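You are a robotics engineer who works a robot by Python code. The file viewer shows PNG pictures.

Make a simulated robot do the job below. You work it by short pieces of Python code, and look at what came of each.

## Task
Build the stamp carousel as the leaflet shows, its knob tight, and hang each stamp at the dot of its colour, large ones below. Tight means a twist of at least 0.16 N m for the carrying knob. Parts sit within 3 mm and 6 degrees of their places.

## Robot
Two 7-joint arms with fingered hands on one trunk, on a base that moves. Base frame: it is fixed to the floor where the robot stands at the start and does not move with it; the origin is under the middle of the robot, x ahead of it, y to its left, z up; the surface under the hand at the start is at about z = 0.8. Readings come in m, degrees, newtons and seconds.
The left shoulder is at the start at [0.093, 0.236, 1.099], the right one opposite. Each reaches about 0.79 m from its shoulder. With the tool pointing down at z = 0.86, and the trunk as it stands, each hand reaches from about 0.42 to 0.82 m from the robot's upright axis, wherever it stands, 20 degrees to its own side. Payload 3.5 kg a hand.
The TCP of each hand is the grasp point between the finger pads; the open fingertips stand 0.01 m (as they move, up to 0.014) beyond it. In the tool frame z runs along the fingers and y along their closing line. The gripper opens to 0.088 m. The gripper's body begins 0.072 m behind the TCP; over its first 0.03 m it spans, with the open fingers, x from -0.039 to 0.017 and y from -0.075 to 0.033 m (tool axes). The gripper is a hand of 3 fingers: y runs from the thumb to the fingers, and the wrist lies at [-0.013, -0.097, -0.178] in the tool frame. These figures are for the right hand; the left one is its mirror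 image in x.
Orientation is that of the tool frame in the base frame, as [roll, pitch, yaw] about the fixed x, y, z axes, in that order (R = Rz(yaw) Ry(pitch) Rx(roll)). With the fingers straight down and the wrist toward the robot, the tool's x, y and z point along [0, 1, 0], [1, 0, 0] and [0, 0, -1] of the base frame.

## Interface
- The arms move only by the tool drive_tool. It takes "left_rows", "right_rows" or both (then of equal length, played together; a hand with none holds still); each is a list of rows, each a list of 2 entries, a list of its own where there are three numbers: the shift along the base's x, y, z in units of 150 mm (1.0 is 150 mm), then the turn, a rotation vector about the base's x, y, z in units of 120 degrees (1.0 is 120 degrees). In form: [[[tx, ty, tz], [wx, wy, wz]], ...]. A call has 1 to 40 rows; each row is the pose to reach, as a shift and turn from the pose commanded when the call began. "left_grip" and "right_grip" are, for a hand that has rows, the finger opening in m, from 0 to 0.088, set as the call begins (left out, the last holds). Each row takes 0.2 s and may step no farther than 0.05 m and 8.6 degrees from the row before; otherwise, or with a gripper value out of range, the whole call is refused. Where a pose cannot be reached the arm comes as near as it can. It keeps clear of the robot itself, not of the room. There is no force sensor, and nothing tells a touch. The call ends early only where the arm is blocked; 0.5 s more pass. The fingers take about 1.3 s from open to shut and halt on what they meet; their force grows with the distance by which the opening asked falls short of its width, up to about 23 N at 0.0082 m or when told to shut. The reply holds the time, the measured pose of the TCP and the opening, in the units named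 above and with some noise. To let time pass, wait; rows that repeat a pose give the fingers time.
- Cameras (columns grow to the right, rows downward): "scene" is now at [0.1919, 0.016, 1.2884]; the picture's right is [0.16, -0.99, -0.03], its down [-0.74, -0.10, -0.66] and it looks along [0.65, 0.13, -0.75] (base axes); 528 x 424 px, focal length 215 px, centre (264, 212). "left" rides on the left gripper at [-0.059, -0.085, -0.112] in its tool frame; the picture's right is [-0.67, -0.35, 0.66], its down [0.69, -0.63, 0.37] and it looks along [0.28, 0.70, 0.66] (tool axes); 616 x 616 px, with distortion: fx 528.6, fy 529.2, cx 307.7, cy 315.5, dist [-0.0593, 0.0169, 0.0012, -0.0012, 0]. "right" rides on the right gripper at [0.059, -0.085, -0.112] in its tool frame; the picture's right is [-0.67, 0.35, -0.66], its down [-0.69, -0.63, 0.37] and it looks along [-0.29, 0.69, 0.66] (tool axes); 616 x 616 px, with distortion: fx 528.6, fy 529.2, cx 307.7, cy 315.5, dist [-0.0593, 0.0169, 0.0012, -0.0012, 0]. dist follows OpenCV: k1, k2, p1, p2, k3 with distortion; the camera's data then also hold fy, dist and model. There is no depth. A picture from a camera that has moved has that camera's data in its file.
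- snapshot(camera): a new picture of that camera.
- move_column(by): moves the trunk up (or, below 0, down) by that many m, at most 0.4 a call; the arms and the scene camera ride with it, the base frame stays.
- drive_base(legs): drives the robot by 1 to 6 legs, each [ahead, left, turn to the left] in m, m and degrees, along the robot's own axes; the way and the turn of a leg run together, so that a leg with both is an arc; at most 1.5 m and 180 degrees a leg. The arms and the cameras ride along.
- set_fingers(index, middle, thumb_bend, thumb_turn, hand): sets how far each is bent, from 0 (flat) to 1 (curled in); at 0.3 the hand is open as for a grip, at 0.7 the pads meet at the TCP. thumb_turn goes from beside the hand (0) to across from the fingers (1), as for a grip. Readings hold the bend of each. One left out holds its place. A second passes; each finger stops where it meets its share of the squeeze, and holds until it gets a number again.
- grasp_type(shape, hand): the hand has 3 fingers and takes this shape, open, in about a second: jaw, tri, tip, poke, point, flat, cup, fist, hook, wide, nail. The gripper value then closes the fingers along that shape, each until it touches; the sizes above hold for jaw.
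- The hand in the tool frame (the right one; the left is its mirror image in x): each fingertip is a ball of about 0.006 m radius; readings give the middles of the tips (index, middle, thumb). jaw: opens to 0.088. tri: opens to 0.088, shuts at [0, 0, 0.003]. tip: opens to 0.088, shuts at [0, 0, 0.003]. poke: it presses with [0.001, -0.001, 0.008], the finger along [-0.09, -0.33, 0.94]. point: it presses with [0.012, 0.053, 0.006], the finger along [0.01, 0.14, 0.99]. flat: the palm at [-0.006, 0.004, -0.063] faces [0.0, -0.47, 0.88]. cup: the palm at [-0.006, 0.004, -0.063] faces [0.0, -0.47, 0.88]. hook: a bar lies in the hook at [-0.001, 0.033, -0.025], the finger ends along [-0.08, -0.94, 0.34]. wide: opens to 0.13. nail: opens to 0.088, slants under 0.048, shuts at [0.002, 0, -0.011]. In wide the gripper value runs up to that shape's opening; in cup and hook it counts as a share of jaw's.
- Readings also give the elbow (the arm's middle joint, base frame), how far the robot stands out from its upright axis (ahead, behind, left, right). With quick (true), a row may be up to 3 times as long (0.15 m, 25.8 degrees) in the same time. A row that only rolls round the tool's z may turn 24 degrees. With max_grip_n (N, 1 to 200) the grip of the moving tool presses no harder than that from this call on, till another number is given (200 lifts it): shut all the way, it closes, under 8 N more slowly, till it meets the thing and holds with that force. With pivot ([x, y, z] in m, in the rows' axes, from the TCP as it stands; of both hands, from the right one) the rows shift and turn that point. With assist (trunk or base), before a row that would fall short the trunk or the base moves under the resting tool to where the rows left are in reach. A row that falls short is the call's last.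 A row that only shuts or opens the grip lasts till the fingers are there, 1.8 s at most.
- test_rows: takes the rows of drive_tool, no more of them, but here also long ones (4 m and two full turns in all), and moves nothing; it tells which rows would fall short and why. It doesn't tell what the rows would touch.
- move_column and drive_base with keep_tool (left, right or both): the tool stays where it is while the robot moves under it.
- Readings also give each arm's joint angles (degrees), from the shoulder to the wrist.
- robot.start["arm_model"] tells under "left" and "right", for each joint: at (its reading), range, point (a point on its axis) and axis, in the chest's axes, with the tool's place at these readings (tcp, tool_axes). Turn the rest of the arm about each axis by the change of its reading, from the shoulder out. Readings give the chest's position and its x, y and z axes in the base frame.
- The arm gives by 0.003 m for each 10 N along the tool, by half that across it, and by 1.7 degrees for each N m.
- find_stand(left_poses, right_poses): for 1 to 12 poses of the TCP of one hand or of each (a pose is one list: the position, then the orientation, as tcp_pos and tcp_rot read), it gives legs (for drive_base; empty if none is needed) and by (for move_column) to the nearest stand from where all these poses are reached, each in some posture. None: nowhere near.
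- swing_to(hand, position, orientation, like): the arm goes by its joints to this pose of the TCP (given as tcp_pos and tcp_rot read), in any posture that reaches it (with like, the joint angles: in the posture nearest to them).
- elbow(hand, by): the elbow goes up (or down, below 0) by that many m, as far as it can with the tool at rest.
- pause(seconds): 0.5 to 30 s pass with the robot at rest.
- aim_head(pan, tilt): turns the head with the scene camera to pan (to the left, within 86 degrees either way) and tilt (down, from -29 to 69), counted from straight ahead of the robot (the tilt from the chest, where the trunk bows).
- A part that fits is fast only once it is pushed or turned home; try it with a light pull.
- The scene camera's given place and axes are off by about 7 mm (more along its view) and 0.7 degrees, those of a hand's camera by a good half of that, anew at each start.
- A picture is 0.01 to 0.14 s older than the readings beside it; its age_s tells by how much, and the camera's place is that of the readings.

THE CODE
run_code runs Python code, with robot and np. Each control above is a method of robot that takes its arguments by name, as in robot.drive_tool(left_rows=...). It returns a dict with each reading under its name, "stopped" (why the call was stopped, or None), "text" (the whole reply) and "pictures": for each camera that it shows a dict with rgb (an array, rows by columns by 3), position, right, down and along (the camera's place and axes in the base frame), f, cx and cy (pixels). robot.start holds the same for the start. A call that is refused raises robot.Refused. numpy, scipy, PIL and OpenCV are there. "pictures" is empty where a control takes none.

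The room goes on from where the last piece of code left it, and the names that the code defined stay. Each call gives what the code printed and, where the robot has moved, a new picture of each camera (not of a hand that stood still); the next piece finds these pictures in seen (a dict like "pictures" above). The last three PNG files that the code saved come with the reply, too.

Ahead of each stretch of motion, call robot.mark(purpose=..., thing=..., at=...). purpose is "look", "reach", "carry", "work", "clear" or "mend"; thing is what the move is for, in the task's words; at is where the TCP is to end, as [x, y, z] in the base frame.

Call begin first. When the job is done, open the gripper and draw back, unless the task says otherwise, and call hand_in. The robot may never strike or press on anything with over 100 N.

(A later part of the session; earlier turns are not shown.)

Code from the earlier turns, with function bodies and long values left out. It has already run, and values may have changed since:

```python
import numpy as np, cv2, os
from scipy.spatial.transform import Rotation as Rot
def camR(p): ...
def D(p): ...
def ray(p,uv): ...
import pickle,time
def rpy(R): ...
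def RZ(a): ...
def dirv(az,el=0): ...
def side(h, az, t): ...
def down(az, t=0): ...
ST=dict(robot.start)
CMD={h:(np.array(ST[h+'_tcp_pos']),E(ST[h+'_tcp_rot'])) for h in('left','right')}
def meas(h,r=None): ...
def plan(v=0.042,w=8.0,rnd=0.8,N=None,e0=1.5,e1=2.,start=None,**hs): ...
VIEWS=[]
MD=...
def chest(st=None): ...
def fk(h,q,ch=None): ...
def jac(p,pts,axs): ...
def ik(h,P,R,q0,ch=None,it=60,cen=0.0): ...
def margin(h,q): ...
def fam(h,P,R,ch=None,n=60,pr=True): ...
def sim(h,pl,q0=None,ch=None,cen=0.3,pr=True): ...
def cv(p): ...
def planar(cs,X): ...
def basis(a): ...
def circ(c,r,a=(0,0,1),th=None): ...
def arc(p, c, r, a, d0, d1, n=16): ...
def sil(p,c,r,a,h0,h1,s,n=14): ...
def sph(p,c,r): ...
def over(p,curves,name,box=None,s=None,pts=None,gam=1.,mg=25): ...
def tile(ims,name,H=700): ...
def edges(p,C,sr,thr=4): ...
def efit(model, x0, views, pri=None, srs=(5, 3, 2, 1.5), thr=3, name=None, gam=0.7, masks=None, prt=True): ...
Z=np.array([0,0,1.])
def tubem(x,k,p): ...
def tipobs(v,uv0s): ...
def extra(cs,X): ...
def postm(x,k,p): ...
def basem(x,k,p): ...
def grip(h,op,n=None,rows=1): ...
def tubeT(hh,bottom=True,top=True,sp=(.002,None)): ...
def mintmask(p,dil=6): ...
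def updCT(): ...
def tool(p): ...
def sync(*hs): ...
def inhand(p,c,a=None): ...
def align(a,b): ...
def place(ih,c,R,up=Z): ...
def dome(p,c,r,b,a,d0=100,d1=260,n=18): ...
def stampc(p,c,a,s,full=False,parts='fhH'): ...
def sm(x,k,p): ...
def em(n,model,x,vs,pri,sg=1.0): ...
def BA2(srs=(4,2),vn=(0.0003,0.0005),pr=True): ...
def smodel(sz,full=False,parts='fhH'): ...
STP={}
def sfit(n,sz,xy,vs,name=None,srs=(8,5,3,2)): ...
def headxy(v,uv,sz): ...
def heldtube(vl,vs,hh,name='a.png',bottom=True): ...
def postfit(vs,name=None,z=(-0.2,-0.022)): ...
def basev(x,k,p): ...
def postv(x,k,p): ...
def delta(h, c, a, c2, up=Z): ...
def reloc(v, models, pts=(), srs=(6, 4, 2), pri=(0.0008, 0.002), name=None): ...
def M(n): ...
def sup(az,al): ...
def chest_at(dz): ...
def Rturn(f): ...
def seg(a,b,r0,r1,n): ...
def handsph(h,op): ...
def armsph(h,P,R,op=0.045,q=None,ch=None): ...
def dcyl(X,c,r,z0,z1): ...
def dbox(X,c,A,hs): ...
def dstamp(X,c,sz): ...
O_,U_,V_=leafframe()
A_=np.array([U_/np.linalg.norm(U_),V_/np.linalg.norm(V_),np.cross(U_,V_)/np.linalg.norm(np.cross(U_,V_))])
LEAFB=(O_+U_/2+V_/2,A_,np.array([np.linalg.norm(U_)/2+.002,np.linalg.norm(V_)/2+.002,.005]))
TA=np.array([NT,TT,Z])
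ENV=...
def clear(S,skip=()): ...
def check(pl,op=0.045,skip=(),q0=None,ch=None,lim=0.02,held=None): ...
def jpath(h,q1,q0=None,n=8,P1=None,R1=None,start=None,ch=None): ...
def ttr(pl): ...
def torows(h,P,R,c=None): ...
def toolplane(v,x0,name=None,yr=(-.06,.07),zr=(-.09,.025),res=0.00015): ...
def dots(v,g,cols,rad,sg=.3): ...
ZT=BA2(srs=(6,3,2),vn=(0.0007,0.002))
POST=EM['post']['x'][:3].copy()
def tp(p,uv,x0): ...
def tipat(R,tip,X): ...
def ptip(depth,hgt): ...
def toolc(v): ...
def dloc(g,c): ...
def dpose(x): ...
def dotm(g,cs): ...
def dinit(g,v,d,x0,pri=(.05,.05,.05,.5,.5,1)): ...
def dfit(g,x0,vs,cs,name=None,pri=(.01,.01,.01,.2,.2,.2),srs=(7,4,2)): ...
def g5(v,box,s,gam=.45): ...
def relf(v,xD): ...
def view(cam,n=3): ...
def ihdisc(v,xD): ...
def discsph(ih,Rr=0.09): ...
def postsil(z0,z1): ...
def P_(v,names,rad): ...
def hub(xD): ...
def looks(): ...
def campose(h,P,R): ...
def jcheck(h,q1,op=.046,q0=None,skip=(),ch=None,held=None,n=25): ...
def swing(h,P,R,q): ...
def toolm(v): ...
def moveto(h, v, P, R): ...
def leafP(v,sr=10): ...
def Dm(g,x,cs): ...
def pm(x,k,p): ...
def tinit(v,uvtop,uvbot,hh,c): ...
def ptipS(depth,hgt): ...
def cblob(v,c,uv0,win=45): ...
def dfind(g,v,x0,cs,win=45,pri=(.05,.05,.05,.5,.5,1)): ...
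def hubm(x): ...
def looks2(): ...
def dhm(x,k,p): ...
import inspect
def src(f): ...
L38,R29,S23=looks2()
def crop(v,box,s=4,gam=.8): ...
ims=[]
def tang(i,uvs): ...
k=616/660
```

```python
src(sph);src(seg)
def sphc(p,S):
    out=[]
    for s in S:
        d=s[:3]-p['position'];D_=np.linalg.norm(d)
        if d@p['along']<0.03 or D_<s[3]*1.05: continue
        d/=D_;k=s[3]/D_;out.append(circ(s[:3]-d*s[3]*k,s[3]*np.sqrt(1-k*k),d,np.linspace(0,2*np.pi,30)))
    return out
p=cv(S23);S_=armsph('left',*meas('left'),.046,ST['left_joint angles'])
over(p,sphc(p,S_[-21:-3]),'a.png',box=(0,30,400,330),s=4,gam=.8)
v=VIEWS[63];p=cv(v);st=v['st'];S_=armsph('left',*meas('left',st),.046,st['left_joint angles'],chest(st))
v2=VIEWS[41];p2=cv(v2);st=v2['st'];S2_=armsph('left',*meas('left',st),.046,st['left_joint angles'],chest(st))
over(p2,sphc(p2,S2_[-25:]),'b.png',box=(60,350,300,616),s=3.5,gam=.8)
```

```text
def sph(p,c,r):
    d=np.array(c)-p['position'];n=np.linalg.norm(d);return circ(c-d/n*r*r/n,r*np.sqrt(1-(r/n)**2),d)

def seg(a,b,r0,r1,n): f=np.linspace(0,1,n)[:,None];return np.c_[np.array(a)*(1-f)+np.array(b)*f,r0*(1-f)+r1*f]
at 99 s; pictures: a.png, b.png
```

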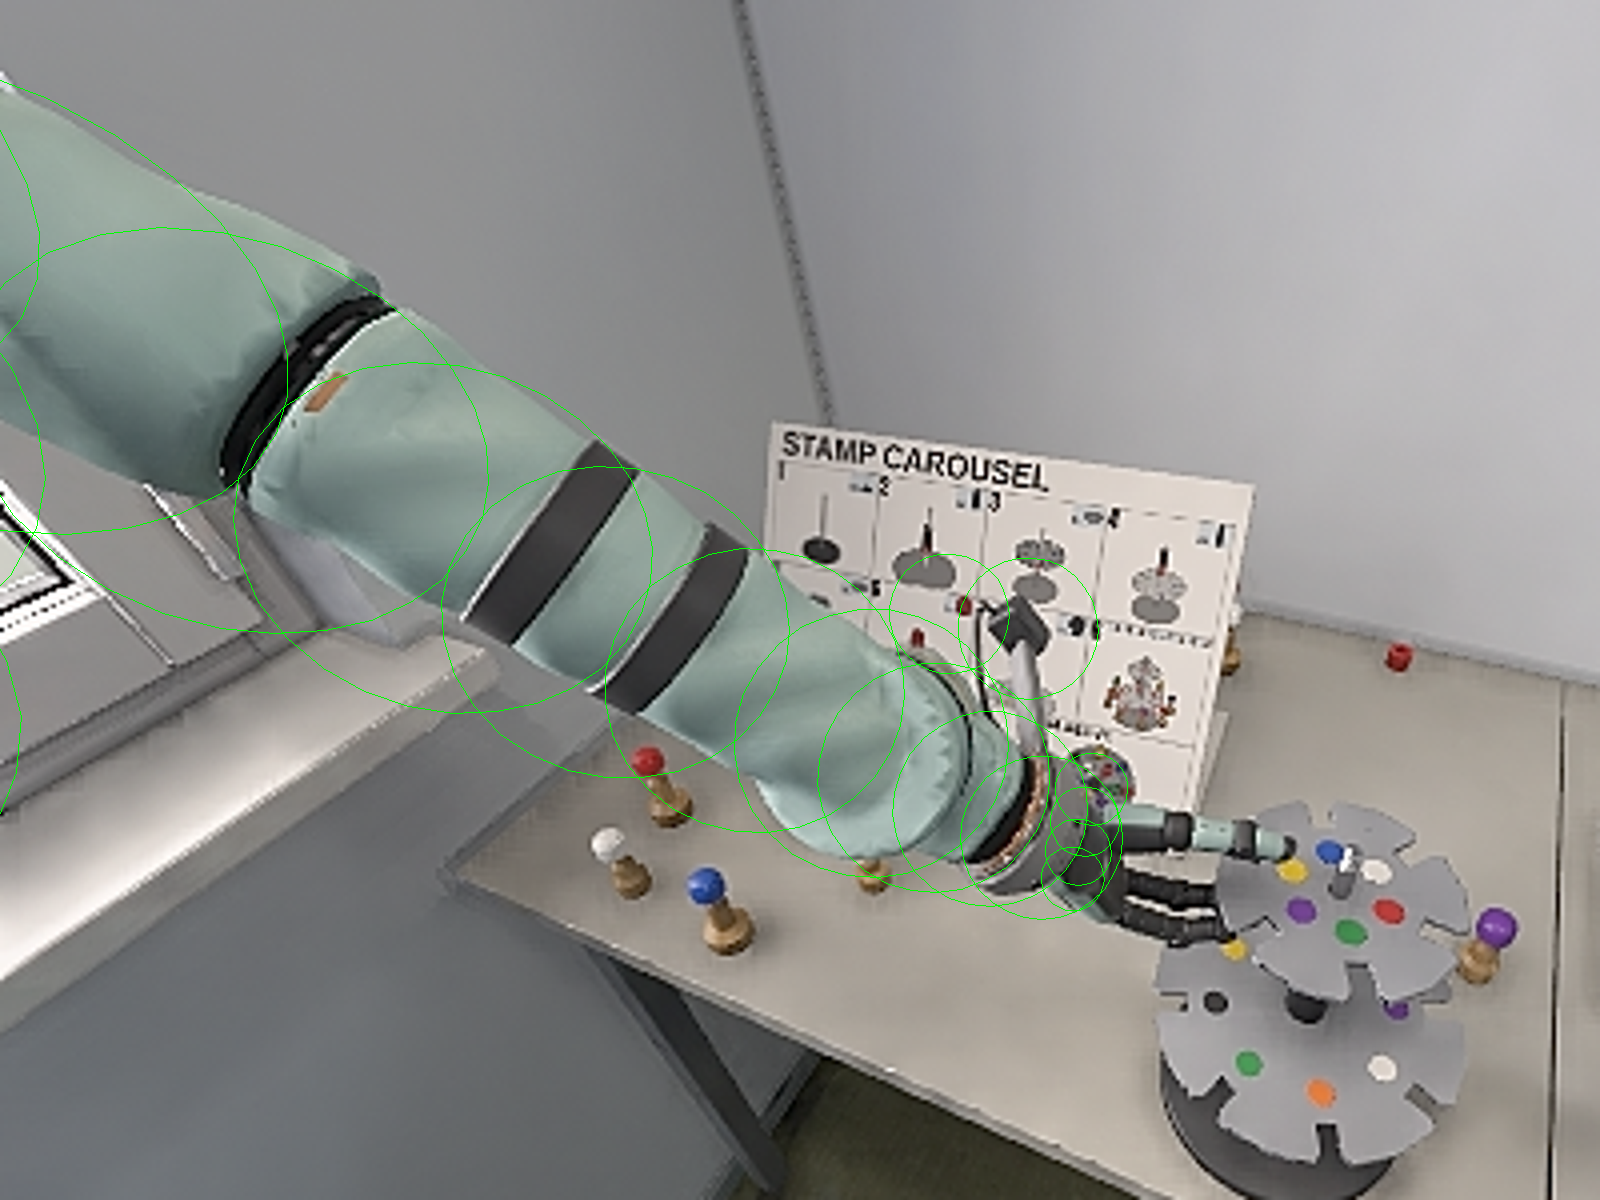

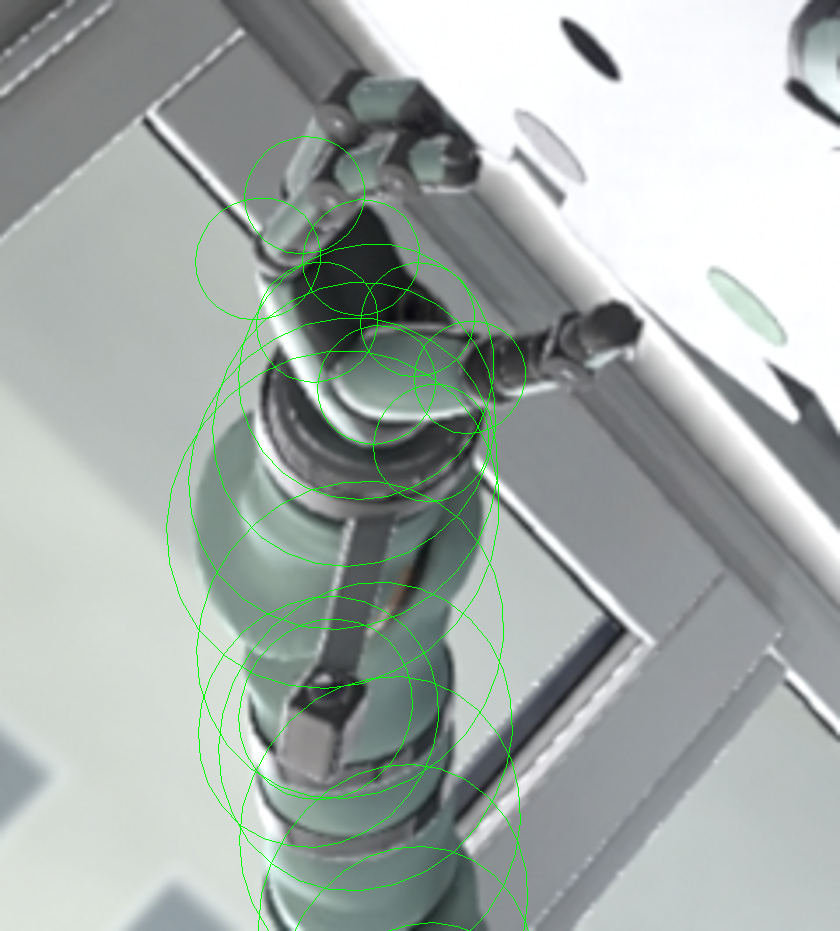

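```python
NT=TA[0].copy();TT=TA[1].copy();AT=np.degrees(np.arctan2(NT[1],NT[0]));print(AT)
def nt(n,t,z=0): return NT*n+TT*t+Z*z
def tn(X): return np.array([X[:2]@NT[:2],X[:2]@TT[:2],*X[2:3]])
def chB(n,t,hd,dz):
    c,R=chest_at(dz);Rz_=RZ(hd+AT).as_matrix();return nt(n,t)+Rz_@c,Rz_@R
_hs={}
def handsph(h,op):
    key=(h,round(op,4))
    if key in _hs: return _hs[key]
    yt=op/2+.006;S=[]
    for x0,x1 in((.005,.010),(-.009,-.013)):
        a,b,c,d=(x0,yt,.003),((x0*2+x1)/3,yt*.9+.008,-.018),((x0+2*x1)/3,yt*.6+.018,-.04),(x1,.022+.1*yt,-.068)
        S+=[seg(a,b,.0063,.007,3),seg(b,c,.007,.008,3)[1:],seg(c,d,.008,.011,3)[1:]]
    a,b,c,d=(0,-yt,.002),(0,-yt*.9-.005,-.018),(0,-yt*.62-.014,-.042),(-.002,-.03,-.078)
    S+=[seg(a,b,.0068,.0075,3),seg(b,c,.0075,.011,3)[1:],seg(c,d,.013,.018,4)[1:]]
    S+=[np.array([[x,y,-.088,.016] for x in(-.023,.001) for y in(-.059,-.034,-.008,.017)])]
    S+=[seg((-.013,-.04,-.108),(-.013,-.097,-.178),.036,.05,4),np.array([[.062,-.091,-.119,.024],[.045,-.11,-.145,.02]])]
    S=np.concatenate(S)
    if h=='left': S[:,0]*=-1
    _hs[key]=S;return S
def armsph(h,P,R,op=0.045,q=None,ch=None):
    S=handsph(h,op).copy();S[:,:3]=np.array(P)+R.apply(S[:,:3])
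    if q is not None:
        _,_,pts,_=fk(h,q,ch);F=seg(pts[5],pts[3],.038,.040,13)[1:];F[-2:,3]=.047;S=np.r_[S,F,seg(pts[3],pts[1],.05,.06,8)[1:]]
    return S
LN=np.array([.9833,-.182,0]);LU=np.array([.182,.9833,0]);LO=np.array([.61,.004,0])
def dstand(X):
    a=(X-LO)@LN;u=(X-LO)@LU;z=X[:,2]-ZT
    d=np.maximum.reduce([(a-.19)*.943+z*.333,-(a*.866-z*.5),-z]) # wedge under the leaflet
    e=np.maximum(.07-u,u-.35);w=np.where((d>0)&(e>0),np.hypot(d,e),np.maximum(d,e))
    return np.minimum(w,dbox(X,LO+LN*.095+LU*.21+Z*ZT,np.array([LN,LU,Z]),np.array([.096,.213,.003])))
ENV['strut']=dstand
ENV['discS']=lambda X:np.minimum(dcyl(X,POST,.062,1.009,1.013),dcyl(X,POST,.019,.99,1.01))
for n in STP: ENV[n]=lambda X,n=n:dstamp(X,STP[n],n[0])
ZH={'L':ZT+.0591,'S':ZT+.047}
def manif(h,P,R,q0,ch=None,step=.12,n=30):
    q0,e=ik(h,np.array(P),R,q0,ch,it=80)
    if e>1e-3: return []
    out=[q0];rg=MD[h]['rg']
    for sg in(1,-1):
        q=q0.copy();prev=None;br=[]
        for i in range(n):
            p,Rc,pts,axs=fk(h,q,ch);v=np.linalg.svd(jac(p,pts,axs))[2][-1]
            if prev is None: v=v*sg*np.sign(v[2]+1e-9)
            elif v@prev<0: v=-v
            prev=v;qn=q+np.degrees(v*step)
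            if margin(h,qn).min()<2: break
            q,e=ik(h,np.array(P),R,qn,ch,it=8)
            if e>1e-3: break
            br.append(q)
        out=out+br if sg==1 else br[::-1]+out
    return out
def evalg(h,P,R,q0,ch,op=.036,skip=(),step=.25,n=12):
    res=[]
    for q in manif(h,P,R,q0,ch,step,n):
        c=clear(armsph(h,P,R,op,q,ch),skip);k=min(c,key=c.get);res.append((c[k],k,q,fk(h,q,ch)[2][3]))
    return res
FAR=['Lwhite','Lpurple','Lorange','Lyellow','Sred','Syellow','Sgreen']
t0=time.time()
for B in [(.12,.35,-60,.14),(.12,.35,-60,.21),(.12,.28,-60,.18),(.12,.3,-75,.18)]:
    ch=chB(*B);print(B,'shoulder',tn(fk('left',np.zeros(7)+20,ch)[2][1]).round(3))
    for n in FAR:
        P=np.array([*STP[n][:2],ZH[n[0]]+.01]);best=[]
        for az in(-120,-90,-60,-30,30,60,90):
            r=evalg('left',P,down(AT+az),[80,70,-60,50,100,-60,60],ch,skip=(n,'table'))
            if r: b=max(r,key=lambda a:a[0]);best.append('%d:%d%s(q4 %d)'%(az,b[0]*1e3,b[1][:5],b[2][3]))
        print('  ',n,' '.join(best))
print(time.time()-t0)
```

```text
-14.4
(0.12, 0.35, -60, 0.14) shoulder [0.343 0.443 1.239]
   Lwhite -90:7leaf(q4 38) -60:9leaf(q4 63) -30:-13leaf(q4 72) 30:-30leaf(q4 60) 60:-22leaf(q4 30)
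   Lpurple -60:5wall(q4 46) -30:8wall(q4 63) 30:6leaf(q4 56) 60:0leaf(q4 26)
   Lorange -120:3leaf(q4 29) -90:12leaf(q4 58) -60:3leaf(q4 77) -30:-18leaf(q4 89) 30:-33leaf(q4 90) 60:-10leaf(q4 78) 90:14leaf(q4 60)
   Lyellow -60:11leaf(q4 50) -30:15leaf(q4 71) 30:2leaf(q4 81) 60:20leaf(q4 72) 90:0wall(q4 53)
   Sred -60:-10leaf(q4 15) -30:-6wall(q4 46) 30:-17leaf(q4 25)
   Syellow -120:-7leaf(q4 10) -90:1leaf(q4 55) -60:-2leaf(q4 75) -30:-22leaf(q4 85) 30:-33leaf(q4 81) 60:-22leaf(q4 67) 90:-4leaf(q4 42)
   Sgreen -60:3leaf(q4 48) -30:8leaf(q4 69) 30:6leaf(q4 74) 60:20leaf(q4 62) 90:-19wall(q4 36)
(0.12, 0.35, -60, 0.21) shoulder [0.336 0.455 1.312]
   Lwhite -60:1leaf(q4 40) -30:-15leaf(q4 54) 30:-33leaf(q4 33)
   Lpurple -30:8wall(q4 41) 30:-4leaf(q4 26)
   Lorange -90:12leaf(q4 36) -60:1leaf(q4 62) -30:-18leaf(q4 76) 30:-33leaf(q4 75) 60:-11leaf(q4 62) 90:6leaf(q4 36)
   Lyellow -60:6leaf(q4 25) -30:14leaf(q4 56) 30:3leaf(q4 67) 60:19leaf(q4 56) 90:0wall(q4 24)
   Sred 
   Syellow -90:0leaf(q4 25) -60:-5leaf(q4 57) -30:-23leaf(q4 70) 30:-34leaf(q4 64) 60:-27leaf(q4 44)
   Sgreen -30:14leaf(q4 51) 30:4leaf(q4 58) 60:11leaf(q4 40)
(0.12, 0.28, -60, 0.18) shoulder [0.339 0.38  1.281]
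   Lwhite -90:7leaf(q4 30) -60:7leaf(q4 60) -30:-13leaf(q4 71) 30:-30leaf(q4 64) 60:-9leaf(q4 40)
   Lpurple -60:5wall(q4 34) -30:8wall(q4 57) 30:9leaf(q4 55) 60:6leaf(q4 28)
   Lorange -90:5leaf(q4 42) -60:-2leaf(q4 65) -30:-20leaf(q4 81) 30:-33leaf(q4 85) 60:-11leaf(q4 75) 90:15leaf(q4 57)
   Lyellow -30:10leaf(q4 53) 30:1leaf(q4 70) 60:19leaf(q4 62) 90:0wall(q4 40)
   Sred -30:-6wall(q4 42) 30:-8leaf(q4 30)
   Syellow -90:-3leaf(q4 42) -60:-7leaf(q4 66) -30:-23leaf(q4 79) 30:-33leaf(q4 79) 60:-21leaf(q4 66) 90:0leaf(q4 43)
   Sgreen -30:12leaf(q4 53) 30:5leaf(q4 65) 60:17leaf(q4 54) 90:-19wall(q4 10)
(0.12, 0.3, -75, 0.18) shoulder [0.357 0.34  1.281]
   Lwhite -90:20leaf(q4 46) -60:11leaf(q4 67) -30:-11leaf(q4 80) 30:-29leaf(q4 74) 60:2leaf(q4 57) 90:4leaf(q4 24)
   Lpurple -60:5wall(q4 45) -30:8wall(q4 64) 30:10wall(q4 65) 60:18wall(q4 48)
   Lorange -60:12strut(q4 68) -30:-20leaf(q4 82) 30:-33leaf(q4 90) 60:-9leaf(q4 82) 90:21leaf(q4 66)
   Lyellow -30:11leaf(q4 55) 30:3leaf(q4 74) 60:23leaf(q4 67) 90:0wall(q4 48)
   Sred -60:-8wall(q4 31) -30:-6wall(q4 54) 30:-4wall(q4 50)
   Syellow -90:6leaf(q4 49) -60:6strut(q4 70) -30:-21leaf(q4 84) 30:-32leaf(q4 86) 60:-17leaf(q4 75) 90:9leaf(q4 57)
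   Sgreen -60:7leaf(q4 23) -30:15leaf(q4 57) 30:9leaf(q4 70) 60:23leaf(q4 61) 90:-19wall(q4 37)
4.263120889663696
at 99 s; pictures: none, as the robot has not moved
```

```python
from scipy.optimize import minimize
def trunkd(X,ch,axis):
    c,R=ch;zr=c[2]-.18
    return np.minimum(dcyl(X,axis,.205,0,zr),dcyl(X,c+R@[.02,0,0],.12,zr,c[2]+.25))
def optg(h,P,ch,q0,keys,op=.036,phi=35,psi=8,q4=28,mg=12,axis=None,w=None):
    rg=MD[h]['rg'];cache={}
    def ev(x):
        k=x[:7].tobytes()
        if k not in cache:
            q=np.degrees(x[:7]);p,Rm,pts,_=fk(h,q,ch);S=handsph(h,op).copy();S[:,:3]=p+S[:,:3]@Rm.T
            F=seg(pts[5],pts[3],.038,.040,17)[1:];F[-2:,3]=.047;A=np.r_[S,F,seg(pts[3],pts[1],.05,.06,8)[1:]]
            d=[]
            for n in keys:
                e=ENV[n](A[:,:3])-A[:,3]+(w or {}).get(n,0);d+=[e[:23].min()+.008,e[23:len(S)].min(),e[len(S):].min()]
            if axis is not None: d.append((trunkd(A[:-7,:3],ch,axis)-A[:-7,3]).min())
            cache[k]=(p,Rm,np.array(d))
        return cache[k]
    b=[(np.radians(a+mg),np.radians(c-mg)) for a,c in rg]+[(-1,.6)];b[3]=(np.radians(q4),np.radians(138))
    cons=[{'type':'eq','fun':lambda x:(ev(x)[0]-P)*10},{'type':'ineq','fun':lambda x:np.r_[ev(x)[2]*10-x[7],-ev(x)[1][2,2]-np.cos(np.radians(phi)),np.sin(np.radians(psi))-ev(x)[1][2,1],np.sin(np.radians(psi))+ev(x)[1][2,1]]}]
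    s=minimize(lambda x:-x[7],np.r_[np.radians(q0),-.3],method='SLSQP',bounds=b,constraints=cons,options=dict(maxiter=60,ftol=1e-4,eps=1e-5))
    p,Rm,d=ev(s.x)
    if np.linalg.norm(p-P)>1.5e-3 or -Rm[2,2]<np.cos(np.radians(phi+1)) or abs(Rm[2,1])>np.sin(np.radians(psi+1)): return None
    return d.min(),np.degrees(s.x[:7]),Rot.from_matrix(Rm)
def gpar(R):
    Rm=R.as_matrix();y=Rm[:,1];az=np.degrees(np.arctan2(y[1],y[0]));psi=np.degrees(np.arcsin(y[2]));R0=down(az,psi);a=(R0.inv()*R).as_rotvec(degrees=True)[1];return np.array([az-AT,a,psi])
def gR(az,phi=0,psi=0): return down(az+AT,psi)*Rot.from_euler('y',phi,degrees=True)
def bestg(h,n,B,azs,keys=None,q0=None,**k):
    ch=chB(*B);P=np.array([*STP[n][:2],ZH[n[0]]+.01]);out=[]
    keys=keys or ['leaf','strut','wall','wallL','discS','post']+[m for m in FAR if m!=n]
    for az in azs:
        q,e=ik(h,P,gR(az),q0 or ([100,70,-90,50,100,-40,60] if h=='left' else [100,70,-90,50,-100,40,-60]),ch)
        r=optg(h,P,ch,q,keys,**k)
        if r: out.append(r)
    return out
t0=time.time()
for B in [(.12,.33,-70,.14),(.12,.25,-70,.14)]:
    print(B)
    for n in FAR:
        for d,q,R in bestg('left',n,B,(-70,60)): print('  ',n,round(d*1e3),gpar(R).round(),q.round())
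print(time.time()-t0)
```

```text
(0.12, 0.33, -70, 0.14)
   Lwhite 30 [-73.  -1.  -8.] [ 31.  88. -70.  62. 152. -36. -42.]
   Lwhite 14 [75.  4. -8.] [  73.   65. -135.   42.  150.  -80.  148.]
   Lpurple 30 [-80.  15.  -6.] [  5.  89. -43.  60. 152. -30. -70.]
   Lpurple 28 [57. -8. -8.] [  72.   82. -135.   62.  115.  -49.  141.]
   Lorange 41 [-58. -17.  -8.] [  36.   96. -119.   59.   25.   59.   70.]
   Lorange 38 [69. 17. -8.] [  68.   87. -135.   64.  139.  -70.  128.]
   Lyellow 43 [54.  7. -8.] [  52.   99. -132.   67.  125.  -37.  104.]
   Sred 23 [-78.  20.  -8.] [ 37.  85. -82.  55. 152. -21. -65.]
   Sred 14 [57. -9. -8.] [  69.   69. -134.   45.  130.  -53.  134.]
   Syellow 18 [-77.   0.  -8.] [-15.  89. -25.  68. 152. -39. -56.]
   Syellow 25 [76. 15. -8.] [  67.   77. -132.   52.  149.  -78.  137.]
   Sgreen 22 [-20.  13.  -8.] [  52.  100. -132.   74.  152.    3.  -12.]
   Sgreen 33 [54.  1. -7.] [  59.   94. -135.   67.  115.  -36.  120.]
(0.12, 0.25, -70, 0.14)
   Lwhite 27 [-75.  -0.  -8.] [ -1.  90. -37.  65. 152. -40. -50.]
   Lwhite 27 [66. 15. -8.] [  70.   73. -135.   47.  149.  -78.  129.]
   Lpurple 24 [-81.  11.  -8.] [-13.  84. -19.  52. 152. -47. -71.]
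   Lpurple 28 [58. -9. -8.] [  68.   91. -135.   69.  107.  -41.  141.]
   Lorange -42 [-21.  12.   3.] [-54. 108. -25.  95. 152.  31. -31.]
   Lorange 38 [68. 18. -8.] [  61.   93. -135.   65.  138.  -62.  117.]
   Lyellow 40 [54.  9. -8.] [  30.   98. -121.   58.  146.  -33.   80.]
   Sred 21 [-77.  19.  -8.] [  9.  88. -52.  58. 152. -24. -71.]
   Sred 18 [ 60. -12.  -8.] [  68.   81. -135.   60.  114.  -43.  145.]
   Syellow 40 [-114.    4.   -8.] [  46.   91. -133.   53.   14.   71.   15.]
   Syellow 28 [71. 19. -8.] [  64.   83. -135.   57.  146.  -71.  123.]
   Sgreen 32 [55.  1. -8.] [  43.   96. -128.   63.  132.  -28.   99.]
3.949592351913452
at 99 s; pictures: none, as the robot has not moved
```

```python
def chA(x,y,hd,ch=None,base=None):
    # chest if the base stood at x,y,hd (base frame), trunk as it is now
    c,R=ch or chest();b=base or ST['robot x, y, heading'];dR=RZ(hd-b[2]).as_matrix();return np.array([x,y,0])+dR@(c-[b[0],b[1],0]),dR@R
COL=np.array([.900,-.201,.817])
chC=chA(.09,-.06,22)
print('shoulder',fk('right',np.zeros(7),chC)[2][1])
for az,t in((0,50),(15,50),(15,60),(30,60),(15,70),(30,70)):
    R=side('right',az,t);P=COL-[0,0,.005]
    r=evalg('right',P,R,[60,30,0,50,-80,40,-60],chC,skip=('collar','table'))
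    print(az,t,[(round(d*1e3),k,q.round().tolist(),e.round(2).tolist()) for d,k,q,e in r[::max(1,len(r)//3)]])
print('left hold')
for az,t in((-80,35),(-95,35),(-80,45)):
    R=side('left',az,t);P=np.array([*POST[:2],.82])-dirv(az)*.063
    print(az,t);fam('left',P,R,n=30)
```

```text
shoulder [ 0.2196 -0.2654  1.1627]
0 50 []
15 50 [(10, 'wall', [83.0, 30.0, -142.0, 32.0, -110.0, 48.0, -29.0], [0.53, -0.21, 1.1]), (10, 'wall', [79.0, 34.0, -123.0, 32.0, -129.0, 55.0, -32.0], [0.53, -0.22, 1.09]), (10, 'wall', [74.0, 36.0, -102.0, 32.0, -147.0, 60.0, -38.0], [0.52, -0.24, 1.08]), (10, 'wall', [69.0, 36.0, -82.0, 33.0, -164.0, 65.0, -45.0], [0.52, -0.25, 1.06])]
15 60 []
30 60 [(6, 'wall', [85.0, 34.0, -144.0, 35.0, -99.0, 37.0, -49.0], [0.53, -0.22, 1.12]), (6, 'wall', [81.0, 38.0, -125.0, 36.0, -117.0, 44.0, -52.0], [0.53, -0.24, 1.11]), (6, 'wall', [76.0, 41.0, -104.0, 36.0, -135.0, 51.0, -58.0], [0.53, -0.26, 1.1]), (6, 'wall', [70.0, 41.0, -83.0, 36.0, -151.0, 56.0, -65.0], [0.52, -0.27, 1.08])]
15 70 []
30 70 []
left hold
-80 35
    -1 [  2.   6. -26. 113.  29. -51.  67.] [0.05 0.26 0.86]
    -1 [ 14.  25. -42. 113.  15. -47. 102.] [0.11 0.35 0.89]
    -1 [ 19.  31. -49. 114.  10. -46. 114.] [0.14 0.37 0.9 ]
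    -1 [  74.   41. -112.  114.   -7.  -66. -160.] [0.33 0.35 1.09]
    1 [ 22.  33. -52. 114. 164.  47. -85.] [0.15 0.37 0.91]
    1 [ 22.  33. -52. 114. 164.  47. -85.] [0.15 0.37 0.91]
    1 [ 22.  33. -52. 114. 164.  47. -85.] [0.15 0.37 0.91]
    1 [ 39.  42. -72. 114. 151.  51. -56.] [0.22 0.4  0.97]
-95 35
    -1 [  8.   1. -14. 105.  58. -65.  41.] [0.08 0.23 0.86]
    -1 [ 26.  34. -47. 106.  41. -34.  81.] [0.17 0.38 0.93]
    -1 [ 39.  43. -64. 106.  19. -27. 113.] [0.22 0.4  0.97]
    -1 [  76.   45. -111.  106.  -28.  -39. -162.] [0.33 0.37 1.1 ]
    1 [   9.    2.  -15.  105. -156.   63. -172.] [0.08 0.24 0.86]
    1 [  22.   29.  -40.  106. -153.   39. -129.] [0.15 0.36 0.91]
    1 [ 51.  47. -79. 107. 164.  26. -48.] [0.26 0.41 1.02]
    1 [  89.   37. -128.  106.  124.   50.   14.] [0.35 0.32 1.15]
-80 45
    -1 [  3.   1. -26. 115.  24. -65.  69.] [0.05 0.23 0.86]
    -1 [ 12.  17. -37. 115.  21. -63.  92.] [0.1  0.31 0.87]
    -1 [ 24.  29. -50. 116.  17. -63. 114.] [0.16 0.36 0.91]
    -1 [  92.   31. -127.  116.   10.  -73. -151.] [0.36 0.28 1.16]
    1 [  22.   28.  -48.  116.  164.   63. -103.] [0.15 0.35 0.9 ]
    1 [  22.   28.  -48.  116.  164.   63. -103.] [0.15 0.35 0.9 ]
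    1 [  22.   28.  -48.  116.  164.   63. -103.] [0.15 0.35 0.9 ]
    1 [ 40.  39. -69. 117. 159.  63. -75.] [0.23 0.39 0.97]
at 99 s; pictures: none, as the robot has not moved
```

```python
NEAR=['Lblack','Lred','Lblue','Lgreen','Sblue','Swhite','Spurple']
def scan(h,P,ch,axis,phi,psi=0,azs=range(-180,180,30),skip=(),seeds=None,op=.036):
    out=[]
    seeds=seeds or ([[35,25,8,110,62,-120,50],[80,90,-30,116,122,-108,81],[40,60,-60,120,0,-60,120],[20,60,-40,120,-60,80,-60]])
    if h=='right': seeds=[np.array(s)*[1,1,1,1,-1,-1,-1] for s in seeds]
    for az in azs:
        R=gR(az,phi,psi);best=None
        for s in seeds:
            for q in manif(h,P,R,s,ch,.3,8):
                A=armsph(h,P,R,op,q,ch);c=clear(A,skip);c['trunk']=(trunkd(A[:-7,:3],ch,axis)-A[:-7,3]).min();k=min(c,key=c.get)
                mg=margin(h,q).min();sc=min(c[k],.03)*1e3+min(mg,25)
                if best is None or sc>best[0]: best=(sc,c[k],k,mg,q)
        if best and best[1]>0.004 and best[3]>6: out.append((az,)+best[1:])
    return out
t0=time.time()
B=(.12,.28,-70,.14);ch=chB(*B)
for n in NEAR:
    P=np.array([*STP[n][:2],ZH[n[0]]+.01])
    print(n,[(az,round(d*1e3),k,round(m),q.round().astype(int).tolist()) for az,d,k,m,q in scan('left',P,ch,nt(*B[:2]),-10 if n[0]=='L' else 0,skip=(n,'table','knob'))])
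print(time.time()-t0)
```

```text
Lblack [(-180, 35, 'leaf', 23, [-43, 113, -47, 121, -40, 32, 12]), (-150, 24, 'leaf', 28, [19, 112, -117, 116, -4, 40, -11]), (-120, 38, 'leaf', 31, [6, 109, -115, 113, 27, 54, -27]), (-90, 51, 'trunk', 20, [-45, -3, 70, 115, 130, -132, -33]), (-60, 41, 'trunk', 9, [-57, -9, 61, 120, 114, -95, -34]), (-30, 50, 'leaf', 17, [-7, 95, -120, 127, 77, 102, -32]), (0, 50, 'leaf', 8, [4, 89, -130, 136, 92, 118, -24]), (120, 53, 'leaf', 7, [-57, 100, -18, 137, -136, 71, 34]), (150, 35, 'leaf', 15, [-42, 111, -40, 129, -94, 41, 39])]
Lred [(-180, 35, 'Swhite', 28, [-1, 107, -112, 116, -11, 24, -32]), (-150, 24, 'wallL', 32, [-6, 103, -115, 106, 16, 50, -49]), (120, 38, 'sill', 10, [21, 101, -135, 134, 31, -43, -84]), (150, 40, 'Swhite', 18, [16, 107, -126, 126, -112, 17, 51])]
Lblue [(-150, 73, 'trunk', 9, [-55, 103, -45, 135, 25, 10, -27]), (-120, 68, 'Swhite', 13, [12, 99, -131, 131, -96, -49, 139]), (-90, 64, 'Swhite', 14, [-2, 91, -126, 130, -76, -77, 156]), (-60, 68, 'Sblue', 6, [-56, 84, -69, 131, -70, -77, 166]), (-30, 23, 'trunk', 11, [-5, 68, -133, 133, 52, 147, -78])]
Lgreen [(-180, 26, 'discB', 25, [37, 54, -37, 67, 139, -117, -58]), (-150, 30, 'leaf', 43, [21, 42, -3, 77, 121, -118, -33]), (-120, 31, 'leaf', 52, [11, 30, 14, 91, 101, -112, -14]), (-90, 40, 'leaf', 38, [31, 84, -63, 106, 81, -21, 21]), (90, 37, 'discB', 30, [83, 51, -117, 80, -103, 99, -9]), (120, 24, 'discB', 30, [81, 51, -117, 69, -85, 99, 2]), (150, 21, 'discB', 31, [78, 55, -116, 64, -68, 94, 18])]
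Sblue [(-180, 62, 'leaf', 16, [-50, 31, 25, 128, 123, -129, -73]), (-150, 60, 'Lblack', 16, [-47, 10, 40, 128, 127, -139, -55]), (-120, 53, 'Lblack', 14, [-52, 107, -44, 130, -99, -36, 147]), (-90, 54, 'Lblack', 11, [24, 101, -135, 133, 76, 67, -65]), (120, 58, 'Lblack', 7, [-43, 54, 0, 137, 115, -140, -91]), (150, 49, 'leaf', 13, [-52, 74, 0, 131, 111, -89, -100])]
Swhite [(-180, 18, 'sill', 20, [3, 99, -125, 124, -122, -20, 94]), (-30, 15, 'sill', 25, [-30, 71, -113, 119, 63, 130, -63]), (150, 47, 'Lred', 12, [14, 98, -131, 132, 6, -13, -58])]
Spurple [(-180, 52, 'discB', 32, [47, 43, -40, 50, 132, -108, -73]), (-150, 57, 'Lgreen', 25, [50, 60, -66, 69, 139, -64, -65]), (-120, 46, 'Lgreen', 41, [57, 69, -84, 85, 123, -28, -38]), (-90, 14, 'discS', 47, [56, 71, -85, 97, 53, -28, 55]), (30, 47, 'Lgreen', 33, [83, 42, -114, 76, -128, 96, -53]), (60, 40, 'Lgreen', 33, [81, 36, -114, 59, -112, 104, -47]), (90, 41, 'Lgreen', 32, [79, 32, -115, 39, -97, 113, -41]), (120, 45, 'Lgreen', 22, [70, 31, -92, 24, -109, 125, -30]), (150, 48, 'discB', 29, [58, 34, -46, 31, 135, -129, -92])]
5.9618895053863525
at 99 s; pictures: none, as the robot has not moved
```

```python
def camfor(h,R,X,uv,dist):
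    p=campose(h,np.zeros(3),R);return np.array(X)-(p['position']+ray(p,uv)*dist)
for az,t in((-95,15),(-110,15),(-110,30),(-95,30)):
  for uv in((450,250),(480,400)):
    R=side('left',az,t);P=camfor('left',R,POST,uv,.24)
    q,e=ik('left',P,R,[26,34,-47,106,41,-34,81],cen=.3);c=clear(armsph('left',P,R,.03,q));k=min(c,key=c.get)
    print(az,t,uv,P.round(3),q.round(),round(e,4),k,round(c[k]*1e3),campose('left',P,R)['position'].round(2))
C0=(.095,-.085,38);chC=chA(*C0)
for az,t in((0,55),(10,55),(10,62),(25,55)):
    R=side('right',az,t);P=COL-[0,0,.005]
    r=evalg('right',P,R,[60,30,0,50,-80,40,-60],chC,skip=('collar','table'))
    print(az,t,[(round(d*1e3),k,q.round().astype(int).tolist(),e.round(2).tolist()) for d,k,q,e in r[::max(1,len(r)//4)]])
```

```text
-95 15 (450, 250) [0.367 0.023 1.014] [ 19.  45. -30. 138.  53. -42.  99.] 0.0 discS 28 [0.29 0.12 1.1 ]
-95 15 (480, 400) [0.416 0.037 1.056] [ 30.  50. -28. 132.  64. -40. 100.] 0.0 discS 48 [0.34 0.13 1.14]
-110 15 (450, 250) [0.393 0.036 1.014] [ 44.  65. -52. 124. 111. -14.  44.] 0.0 discS 28 [0.34 0.15 1.1 ]
-110 15 (480, 400) [0.444 0.037 1.056] [ 49.  61. -45. 116. 119. -26.  47.] 0.0001 discS 48 [0.39 0.15 1.14]
-110 30 (450, 250) [0.395 0.041 1.038] [ 47.  65. -42. 129.  88. -37.  77.] 0.0001 discS 40 [0.34 0.13 1.14]
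-110 30 (480, 400) [0.442 0.031 1.083] [ 57.  61. -41. 120.  99. -43.  74.] 0.0 discS 65 [0.38 0.12 1.19]
-95 30 (450, 250) [0.367 0.028 1.038] [ 31.  47. -28. 144.  62. -67. 111.] 0.0001 discS 40 [0.29 0.1  1.14]
-95 30 (480, 400) [0.416 0.031 1.083] [ 43.  50. -26. 135.  72. -66. 110.] 0.0001 discS 65 [0.34 0.1  1.19]
0 55 [(15, 'wall', [84, 48, -141, 47, -109, 64, -24], [0.59, -0.19, 1.14]), (15, 'wall', [81, 51, -131, 47, -118, 69, -26], [0.59, -0.2, 1.13]), (15, 'wall', [78, 53, -122, 48, -127, 73, -28], [0.59, -0.21, 1.13]), (15, 'wall', [75, 54, -112, 48, -135, 77, -31], [0.59, -0.22, 1.12]), (15, 'wall', [71, 55, -102, 48, -143, 81, -34], [0.59, -0.23, 1.11]), (15, 'wall', [67, 56, -92, 48, -151, 85, -38], [0.58, -0.24, 1.1]), (15, 'wall', [63, 56, -82, 48, -159, 88, -41], [0.58, -0.25, 1.09])]
10 55 [(12, 'wall', [85, 54, -139, 57, -121, 58, -19], [0.59, -0.21, 1.16]), (12, 'wall', [82, 57, -129, 57, -129, 63, -22], [0.59, -0.23, 1.15]), (12, 'wall', [78, 59, -119, 57, -136, 67, -26], [0.59, -0.24, 1.14]), (12, 'wall', [74, 61, -109, 58, -143, 71, -29], [0.59, -0.25, 1.13]), (12, 'wall', [69, 62, -99, 58, -150, 75, -33], [0.59, -0.26, 1.12]), (12, 'wall', [64, 62, -89, 58, -157, 79, -38], [0.58, -0.27, 1.11]), (12, 'wall', [59, 61, -78, 58, -164, 82, -42], [0.58, -0.28, 1.09])]
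10 62 [(12, 'wall', [85, 53, -138, 51, -110, 59, -34], [0.59, -0.2, 1.15]), (12, 'wall', [82, 55, -129, 51, -118, 63, -36], [0.59, -0.22, 1.15]), (12, 'wall', [78, 57, -119, 52, -126, 68, -39], [0.59, -0.23, 1.14]), (12, 'wall', [74, 59, -109, 52, -134, 72, -42], [0.59, -0.24, 1.13]), (12, 'wall', [70, 60, -99, 52, -142, 76, -45], [0.59, -0.25, 1.12]), (12, 'wall', [66, 60, -89, 52, -149, 80, -49], [0.58, -0.26, 1.11]), (12, 'wall', [62, 60, -79, 52, -157, 83, -52], [0.58, -0.27, 1.09])]
25 55 [(7, 'wall', [87, 59, -142, 66, -135, 46, -10], [0.59, -0.23, 1.17]), (7, 'wall', [83, 63, -132, 66, -141, 51, -16], [0.59, -0.25, 1.17]), (7, 'wall', [79, 65, -121, 66, -145, 55, -21], [0.59, -0.27, 1.16]), (7, 'wall', [73, 67, -111, 66, -150, 59, -26], [0.59, -0.28, 1.14]), (7, 'wall', [68, 68, -100, 67, -155, 62, -31], [0.58, -0.3, 1.13]), (7, 'wall', [62, 69, -90, 67, -159, 66, -36], [0.58, -0.31, 1.12]), (7, 'wall', [56, 68, -79, 67, -164, 69, -41], [0.57, -0.32, 1.1])]
at 99 s; pictures: none, as the robot has not moved
```

```python
for az,t in((0,58),(15,58)):
    print('grasp',az,t);fam('right',COL-[0,0,.005],side('right',az,t),chC,n=50)
for az in(60,80,100):
    print('place',az);fam('right',POST+[0,0,0.0],side('right',az,58),n=50)
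print('knob top');
for az in(30,0,-60,-120,-180,-240):
    print(az);fam('right',POST+[0,0,0.01],down(az),n=30)
```

```text
grasp 0 58
    -1 [ 47.  24.  26.  44. -14. -92. 150.] [ 0.52 -0.18  0.98]
    -1 [ 53.  17.  49.  45. -39. -82. 140.] [ 0.51 -0.15  0.99]
    -1 [ 60.  12.  72.  45. -64. -70. 132.] [ 0.51 -0.11  1.  ]
    -1 [ 66.  11.  88.  45. -82. -62. 130.] [ 0.52 -0.1   1.02]
    1 [ 48.  23.  29.  44. 109.  90. -85.] [ 0.52 -0.18  0.98]
    1 [ 65.  11.  85.  45.  66.  64. -84.] [ 0.51 -0.1   1.02]
    1 [  61.   54.  -74.   45. -163.   90.  -49.] [ 0.58 -0.25  1.08]
    1 [  85.   46. -146.   44.  -99.   62.  -30.] [ 0.59 -0.18  1.14]
grasp 15 58
    -1 [ 43.  17.  40.  59. -22. -78. 122.] [ 0.49 -0.18  0.95]
    -1 [ 46.  14.  48.  59. -30. -73. 116.] [ 0.49 -0.16  0.95]
    -1 [ 61.   6.  83.  59. -63. -52.  99.] [ 0.49 -0.09  1.  ]
    -1 [ 75.   8. 111.  59. -92. -35.  94.] [ 0.51 -0.07  1.05]
    1 [ 39.  24.  24.  58. 124.  85. -97.] [ 0.5  -0.21  0.95]
    1 [  58.    7.   76.   59.   93.   57. -108.] [ 0.49 -0.1   0.99]
    1 [  57.   63.  -74.   59. -164.   80.  -48.] [ 0.57 -0.29  1.09]
    1 [  88.   53. -147.   58. -114.   50.  -20.] [ 0.59 -0.2   1.17]
place 60
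    -1 [ 129.   55. -114.  139.   72.  -79. -172.] [ 0.29 -0.35  1.36]
    -1 [ 150.   40. -137.  138.   60.  -55. -159.] [ 0.25 -0.26  1.43]
    -1 [ 157.   32. -144.  138.   52.  -46. -150.] [ 0.22 -0.21  1.45]
    -1 [ 159.   28. -147.  138.   48.  -43. -145.] [ 0.21 -0.19  1.45]
    1 [  55.   31.  -35.  138.  130.  164. -148.] [ 0.3  -0.34  1.01]
    1 [  55.   31.  -35.  138.  130.  164. -148.] [ 0.3  -0.34  1.01]
    1 [ 100.   59.  -83.  139. -164.  103.  -63.] [ 0.32 -0.39  1.25]
    1 [ 102.   59.  -85.  139. -163.  102.  -61.] [ 0.32 -0.39  1.26]
place 80
    -1 [  56.   48.  -35.  137.   80. -112.  136.] [ 0.29 -0.41  1.06]
    -1 [  58.   50.  -38.  137.   80. -109.  137.] [ 0.29 -0.42  1.07]
    -1 [ 148.   50. -143.  137.   34.  -39. -172.] [ 0.24 -0.31  1.42]
    -1 [ 149.   48. -144.  137.   31.  -38. -169.] [ 0.24 -0.3   1.43]
    1 [ 40.   5. -10. 136. 126. 159. 167.] [ 0.24 -0.24  0.92]
    1 [  42.   16.  -15.  136.  144.  148. -172.] [ 0.26 -0.29  0.94]
    1 [  46.   28.  -21.  136.  163.  135. -149.] [ 0.27 -0.34  0.97]
    1 [  65.   57.  -46.  138. -164.  100. -103.] [ 0.29 -0.43  1.12]
place 100
    -1 [  43.   25.  -11.  130.   91. -125.  101.] [ 0.26 -0.33  0.96]
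    -1 [ 56.  56. -35. 131.  85. -85. 102.] [ 0.27 -0.44  1.08]
    -1 [-54. 147.  62. 124.  69. -25. 113.] [ 0.23 -0.41  1.32]
    -1 [ 146.   55. -146.  131.   -1.  -18. -172.] [ 0.24 -0.34  1.41]
    1 [ 41.   3.   0. 130. 148. 154. 154.] [ 0.24 -0.23  0.93]
    1 [  48.   43.  -23.  131. -156.  102. -142.] [ 0.27 -0.4   1.02]
    1 [  54.   54.  -32.  131. -146.   88. -130.] [ 0.27 -0.44  1.07]
    1 [ 107.   74.  -98.  132. -133.   40.  -86.] [ 0.26 -0.45  1.28]
knob top
30
    -1 [  56.   20.  -18.  126.  114. -164.  104.] [ 0.31 -0.29  1.  ]
    -1 [  56.   22.  -19.  126.  112. -160.  102.] [ 0.31 -0.3   1.  ]
    -1 [  71.   48.  -41.  127.   98. -113.   89.] [ 0.32 -0.39  1.12]
    -1 [  74.   51.  -46.  127.   97. -106.   88.] [ 0.32 -0.4   1.14]
    1 [ 56.  23. -20. 126. 155. 157. 146.] [ 0.31 -0.3   1.01]
    1 [ 123.   63. -104.  128. -123.   56. -123.] [ 0.28 -0.39  1.34]
0
    -1 [  71.   35.  -41.  126.  121. -164.  151.] [ 0.34 -0.33  1.09]
    -1 [  79.   43.  -49.  127.  109. -142.  140.] [ 0.34 -0.35  1.14]
    1 [  72.   36.  -42.  126.  157.  160. -172.] [ 0.34 -0.34  1.1 ]
    1 [  72.   36.  -42.  126.  157.  160. -172.] [ 0.34 -0.34  1.1 ]
    1 [  72.   36.  -42.  126.  157.  160. -172.] [ 0.34 -0.34  1.1 ]
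    1 [ 135.   51. -113.  127. -125.   70.  -91.] [ 0.28 -0.32  1.38]
-60
    -1 [ 148.   27. -126.  107.  140.  -85.  167.] [ 0.26 -0.19  1.42]
    1 [ 114.   37.  -87.  108. -144.  140.  -84.] [ 0.35 -0.27  1.29]
    1 [ 161.   13. -142.  107.  -63.   65.  -69.] [ 0.2  -0.11  1.43]
-120
    1 [ 112.   31.  -89.   83. -131.  158.  -55.] [ 0.36 -0.24  1.27]
    1 [ 113.   31.  -91.   83. -126.  154.  -52.] [ 0.35 -0.24  1.28]
    1 [ 114.   30.  -92.   83. -123.  151.  -51.] [ 0.35 -0.24  1.28]
    1 [ 148.    9. -147.   82.  -49.  104.  -55.] [ 0.26 -0.11  1.39]
-180
    1 [  91.   33.  -60.   76. -127.  158.    4.] [ 0.36 -0.29  1.18]
    1 [  93.   34.  -63.   76. -120.  153.    7.] [ 0.36 -0.29  1.19]
    1 [112.  38. -96.  77. -78. 123.  13.] [ 0.35 -0.28  1.28]
    1 [ 126.   33. -121.   76.  -55.  112.    5.] [ 0.33 -0.24  1.33]
-240
    -1 [  64.   22.  -15.   95.  159. -159.   22.] [ 0.33 -0.29  1.04]
    -1 [  64.   25.  -18.   95.  155. -150.   15.] [ 0.33 -0.3   1.05]
    -1 [  79.   48.  -50.   96.  149. -104.  -22.] [ 0.33 -0.37  1.15]
    -1 [ 133.   48. -130.   96. -164.  -66.  -83.] [ 0.3  -0.31  1.37]
    1 [  64.   24.  -17.   95. -153.  153.   68.] [ 0.33 -0.3   1.04]
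    1 [112.  56. -98.  96. -53.  74.  83.] [ 0.32 -0.37  1.29]
    1 [ 113.   56. -100.   96.  -50.   73.   82.] [ 0.31 -0.37  1.3 ]
    1 [ 138.   43. -139.   95.  -10.   66.   53.] [ 0.29 -0.28  1.39]
at 99 s; pictures: none, as the robot has not moved
```

```python
def chX(x,y,hd,dz):
    c,R=chest_at(dz);Rz_=RZ(hd).as_matrix();return np.array([x,y,0])+Rz_@c,Rz_@R
def roll(h,P,az0,az1,q0,ch,axis,st=10):
    q=np.array(q0,float);out=[]
    for az in np.arange(az0,az1-1,-st):
        q,e=ik(h,P,down(az),q,ch,it=40,cen=.3);A=armsph(h,P,down(az),.04,q,ch)
        out.append((az,e,margin(h,q).min(),(trunkd(A[:-7,:3],ch,axis)-A[:-7,3]).min(),q))
    return out
for X in [(0,0,0,.07),(0,0,0,.14),(-.05,.06,0,.07),(-.05,.06,0,.14),(-.05,.06,0,.21)]:
    ch=chX(*X);print(X)
    for az,e,m,d,q in roll('right',POST+[0,0,.01],30,-270,[123,63,-104,128,-123,56,-123],ch,X[:2])[::5]: print('   ',az,round(e,4),round(m),round(d*1e3),q.round())
```

```text
(0, 0, 0, 0.07)
    30 0.0 15 151 [ 122.   64. -102.  129. -123.   58. -124.]
    -20 0.0 20 136 [ 129.   48. -104.  124. -128.   93.  -85.]
    -70 0.0 37 176 [ 133.   33. -108.  104. -110.  113.  -63.]
    -120 0.0 35 197 [ 128.   28. -112.   84.  -93.  127.  -42.]
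    -170 0.0 39 207 [ 117.   36. -103.   77.  -78.  125.    2.]
    -220 0.0 55 209 [105.  51. -87.  89. -66.  95.  64.]
    -270 0.0 33 225 [103.  65. -84. 111. -72.  58. 132.]
(0, 0, 0, 0.14)
    30 0.0 20 143 [ 109.   57. -107.  124. -137.   52. -115.]
    -20 0.0 25 160 [ 117.   40. -110.  119. -136.   86.  -77.]
    -70 0.0 35 186 [ 120.   26. -112.   99. -112.  104.  -57.]
    -120 0.0 35 203 [ 114.   22. -112.   77.  -95.  121.  -39.]
    -170 0.0 43 190 [ 104.   29. -103.   69.  -82.  121.   -0.]
    -220 0.0 60 193 [ 92.  44. -87.  82. -71.  93.  59.]
    -270 0.0 39 204 [ 88.  58. -84. 105. -78.  54. 129.]
(-0.05, 0.06, 0, 0.07)
    30 0.0 23 215 [ 119.   72. -105.  121. -114.   50. -141.]
    -20 0.0 24 199 [ 124.   58. -105.  120. -132.   89.  -96.]
    -70 0.0 35 221 [ 129.   41. -112.  102. -116.  112.  -72.]
    -120 0.0 30 219 [ 126.   33. -117.   78. -100.  129.  -54.]
    -170 0.0 29 250 [ 117.   37. -110.   66.  -85.  135.  -18.]
    -220 0.0 56 268 [105.  52. -91.  76. -70. 108.  46.]
    -270 0.0 45 282 [ 98.  68. -81.  99. -70.  68. 114.]
(-0.05, 0.06, 0, 0.14)
    30 0.0 28 193 [ 107.   64. -109.  116. -125.   42. -131.]
    -20 0.0 25 211 [ 111.   50. -110.  115. -139.   82.  -88.]
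    -70 0.0 32 235 [ 116.   35. -115.   96. -118.  103.  -66.]
    -120 0.0 31 230 [ 112.   27. -116.   71. -101.  123.  -51.]
    -170 0.0 33 251 [ 103.   29. -109.   56.  -89.  131.  -20.]
    -220 0.0 57 252 [ 92.  44. -90.  67. -74. 105.  42.]
    -270 0.0 52 267 [ 84.  60. -80.  92. -74.  65. 110.]
(-0.05, 0.06, 0, 0.21)
    30 0.0 27 165 [  95.   57. -110.  109. -137.   37. -122.]
    -20 0.0 17 169 [ 101.   44. -112.  109. -147.   78.  -83.]
    -70 0.0 30 203 [ 106.   28. -117.   89. -121.   97.  -61.]
    -120 0.0 32 232 [ 100.   21. -115.   62. -105.  119.  -50.]
    -170 0.0 35 230 [  92.   21. -108.   43.  -94.  129.  -24.]
    -220 0.0 55 250 [ 83.  37. -88.  57. -79. 104.  37.]
    -270 0.0 59 247 [ 73.  54. -77.  85. -79.  63. 106.]
at 99 s; pictures: none, as the robot has not moved
```

```python
def toA(P,R,C,b=None):
    # pose now (base at b) that becomes P,R once the base stands at C
    b=b or ST['robot x, y, heading'];d=RZ(b[2]-C[2]);return np.array([b[0],b[1],0])+d.apply(np.array(P)-[C[0],C[1],0]),d*R
def fromA(P,R,C,b=None):
    b=b or ST['robot x, y, heading'];d=RZ(C[2]-b[2]);return np.array([C[0],C[1],0])+d.apply(np.array(P)-[b[0],b[1],0]),d*R
def leg(C,b=None):
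    b=b or ST['robot x, y, heading'];th=np.radians(C[2]-b[2]);d=RZ(-b[2]).apply([C[0]-b[0],C[1]-b[1],0])[:2]
    if abs(th)>1e-4:
        V=np.array([[np.sin(th),-(1-np.cos(th))],[1-np.cos(th),np.sin(th)]])/th;u=np.linalg.solve(V,d)
    else: u=d
    return [float(u[0]),float(u[1]),float(C[2]-b[2])],d
def legpath(l,b=None,n=21,arc=True):
    b=b or ST['robot x, y, heading'];out=[]
    for f in np.linspace(0,1,n):
        th=np.radians(l[2])*f;V=np.array([[np.sin(th),-(1-np.cos(th))],[1-np.cos(th),np.sin(th)]])/th if abs(th)>1e-6 and arc else np.eye(2)
        d=RZ(b[2]).apply([*(V@np.array(l[:2])*f),0]);out.append((b[0]+d[0],b[1]+d[1],b[2]+l[2]*f))
    return out
def sweep(path,qs,skip=(),ch0=None,b=None,held=None,op=.04):
    best={}
    for i,C in enumerate(path):
        ch=chA(*C,ch=ch0,base=b)
        for h,q in qs.items():
            p,Rm=fk(h,q,ch)[:2]
            for k,d in clear(armsph(h,p,Rot.from_matrix(Rm),op,q,ch),skip).items():
                if d<best.get(h[0]+k,(9,))[0]: best[h[0]+k]=(d,i)
        ax=np.array([C[0],C[1],0])
        for k,d in (('edge',.335-ax@NT-.196),('carousel',np.hypot(*(ax-POST)[:2])-.206-.095),('sillbody',.67-ax@TT-.206)):
            if d<best.get(k,(9,))[0]: best[k]=(d,i)
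    print({k:(round(float(d)*1e3),i) for k,(d,i) in best.items() if d<.09})
Rc=side('right',5,58);PW=np.array([.70,-.215,1.0])
P1,R1_=toA(PW,Rc,C0);q1,e=ik('right',P1,R1_,[75,59,-110,95,-140,80,-30],cen=.3);print(P1,q1.round(),e)
wr=jpath('right',q1,P1=P1,R1=R1_,n=8)
for p,R in wr: print(p.round(3),rpy(R).round())
pL,RL=CMD['left'];wl=[(pL+[-.005,.075,-.004],RL)]
pl=plan(right=wr,left=wl);check(pl,op=.055,lim=.05);ttr(pl)
RLw=side('left',-105,22);PLw=np.array([.42,.075,1.05]);qL,e=ik('left',PLw,RLw,[45,60,-42,120,99,-40,70],cen=.3);print(qL.round(),e)
Q,_=sim('left',pl);Ps=jcheck('left',qL,q0=Q[-1]);print(Ps[::4].round(3))
l,d=leg(C0);print(l,d);sweep(legpath(l),{'left':qL,'right':q1});sweep(legpath([*d,l[2]],arc=False),{'left':qL,'right':q1})
```

```text
[ 0.3976 -0.4782  1.    ] [ 111.   94. -122.  126. -159.  121.  -34.] 1.4560526806361253e-06
[ 0.361 -0.186  1.02 ] [-79.   2. -18.]
[ 0.344 -0.171  0.976] [-92.   5.  -9.]
[ 0.336 -0.185  0.936] [-108.    7.   -5.]
[ 0.34  -0.224  0.907] [-125.    8.   -7.]
[ 0.356 -0.282  0.898] [-143.    4.  -12.]
[ 0.376 -0.349  0.913] [-159.   -4.  -18.]
[ 0.392 -0.417  0.949] [-172.  -17.  -26.]
[ 0.398 -0.478  1.   ] [180. -32. -33.]
right 20 rows ikerr 0.0000 margin [52. 52. 35. 11.  3. 40. 99.] end [ 104.   95. -112.  126. -161.  124.  -38.] {}
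left 20 rows ikerr 0.0000 margin [ 44.  74.  19.  17.  29. 155.  28.] end [ 117.   69. -123.  127.  126.   -9.  143.] {'post': (30, 0), 'tubeL2': (30, 0), 'discS': (13, 0)}
20 rows: every row is in reach
[ 38.  66. -33. 125.  99. -32.  66.] 8.166150002437541e-07
sim err max 0.0000 min margin [ 44.  74.  19.  17.  29. 155.  28.] end [ 117.   69. -123.  127.  126.   -9.  143.]
{'discS': (-1, np.float64(0.42))}
[[ 0.421  0.051  1.019]
 [ 0.395  0.018  1.022]
 [ 0.379 -0.001  1.031]
 [ 0.374 -0.005  1.043]
 [ 0.381  0.006  1.051]
 [ 0.398  0.032  1.054]
 [ 0.42   0.075  1.05 ]]
[0.06353240429106043, -0.10988778927387825, 38.0] [ 0.0941 -0.0817]
{'ldiscS': (75, 0), 'edge': (26, 20), 'carousel': (34, 20)}
{'ldiscS': (75, 0), 'edge': (26, 20), 'carousel': (34, 20)}
at 99 s; pictures: scene
```

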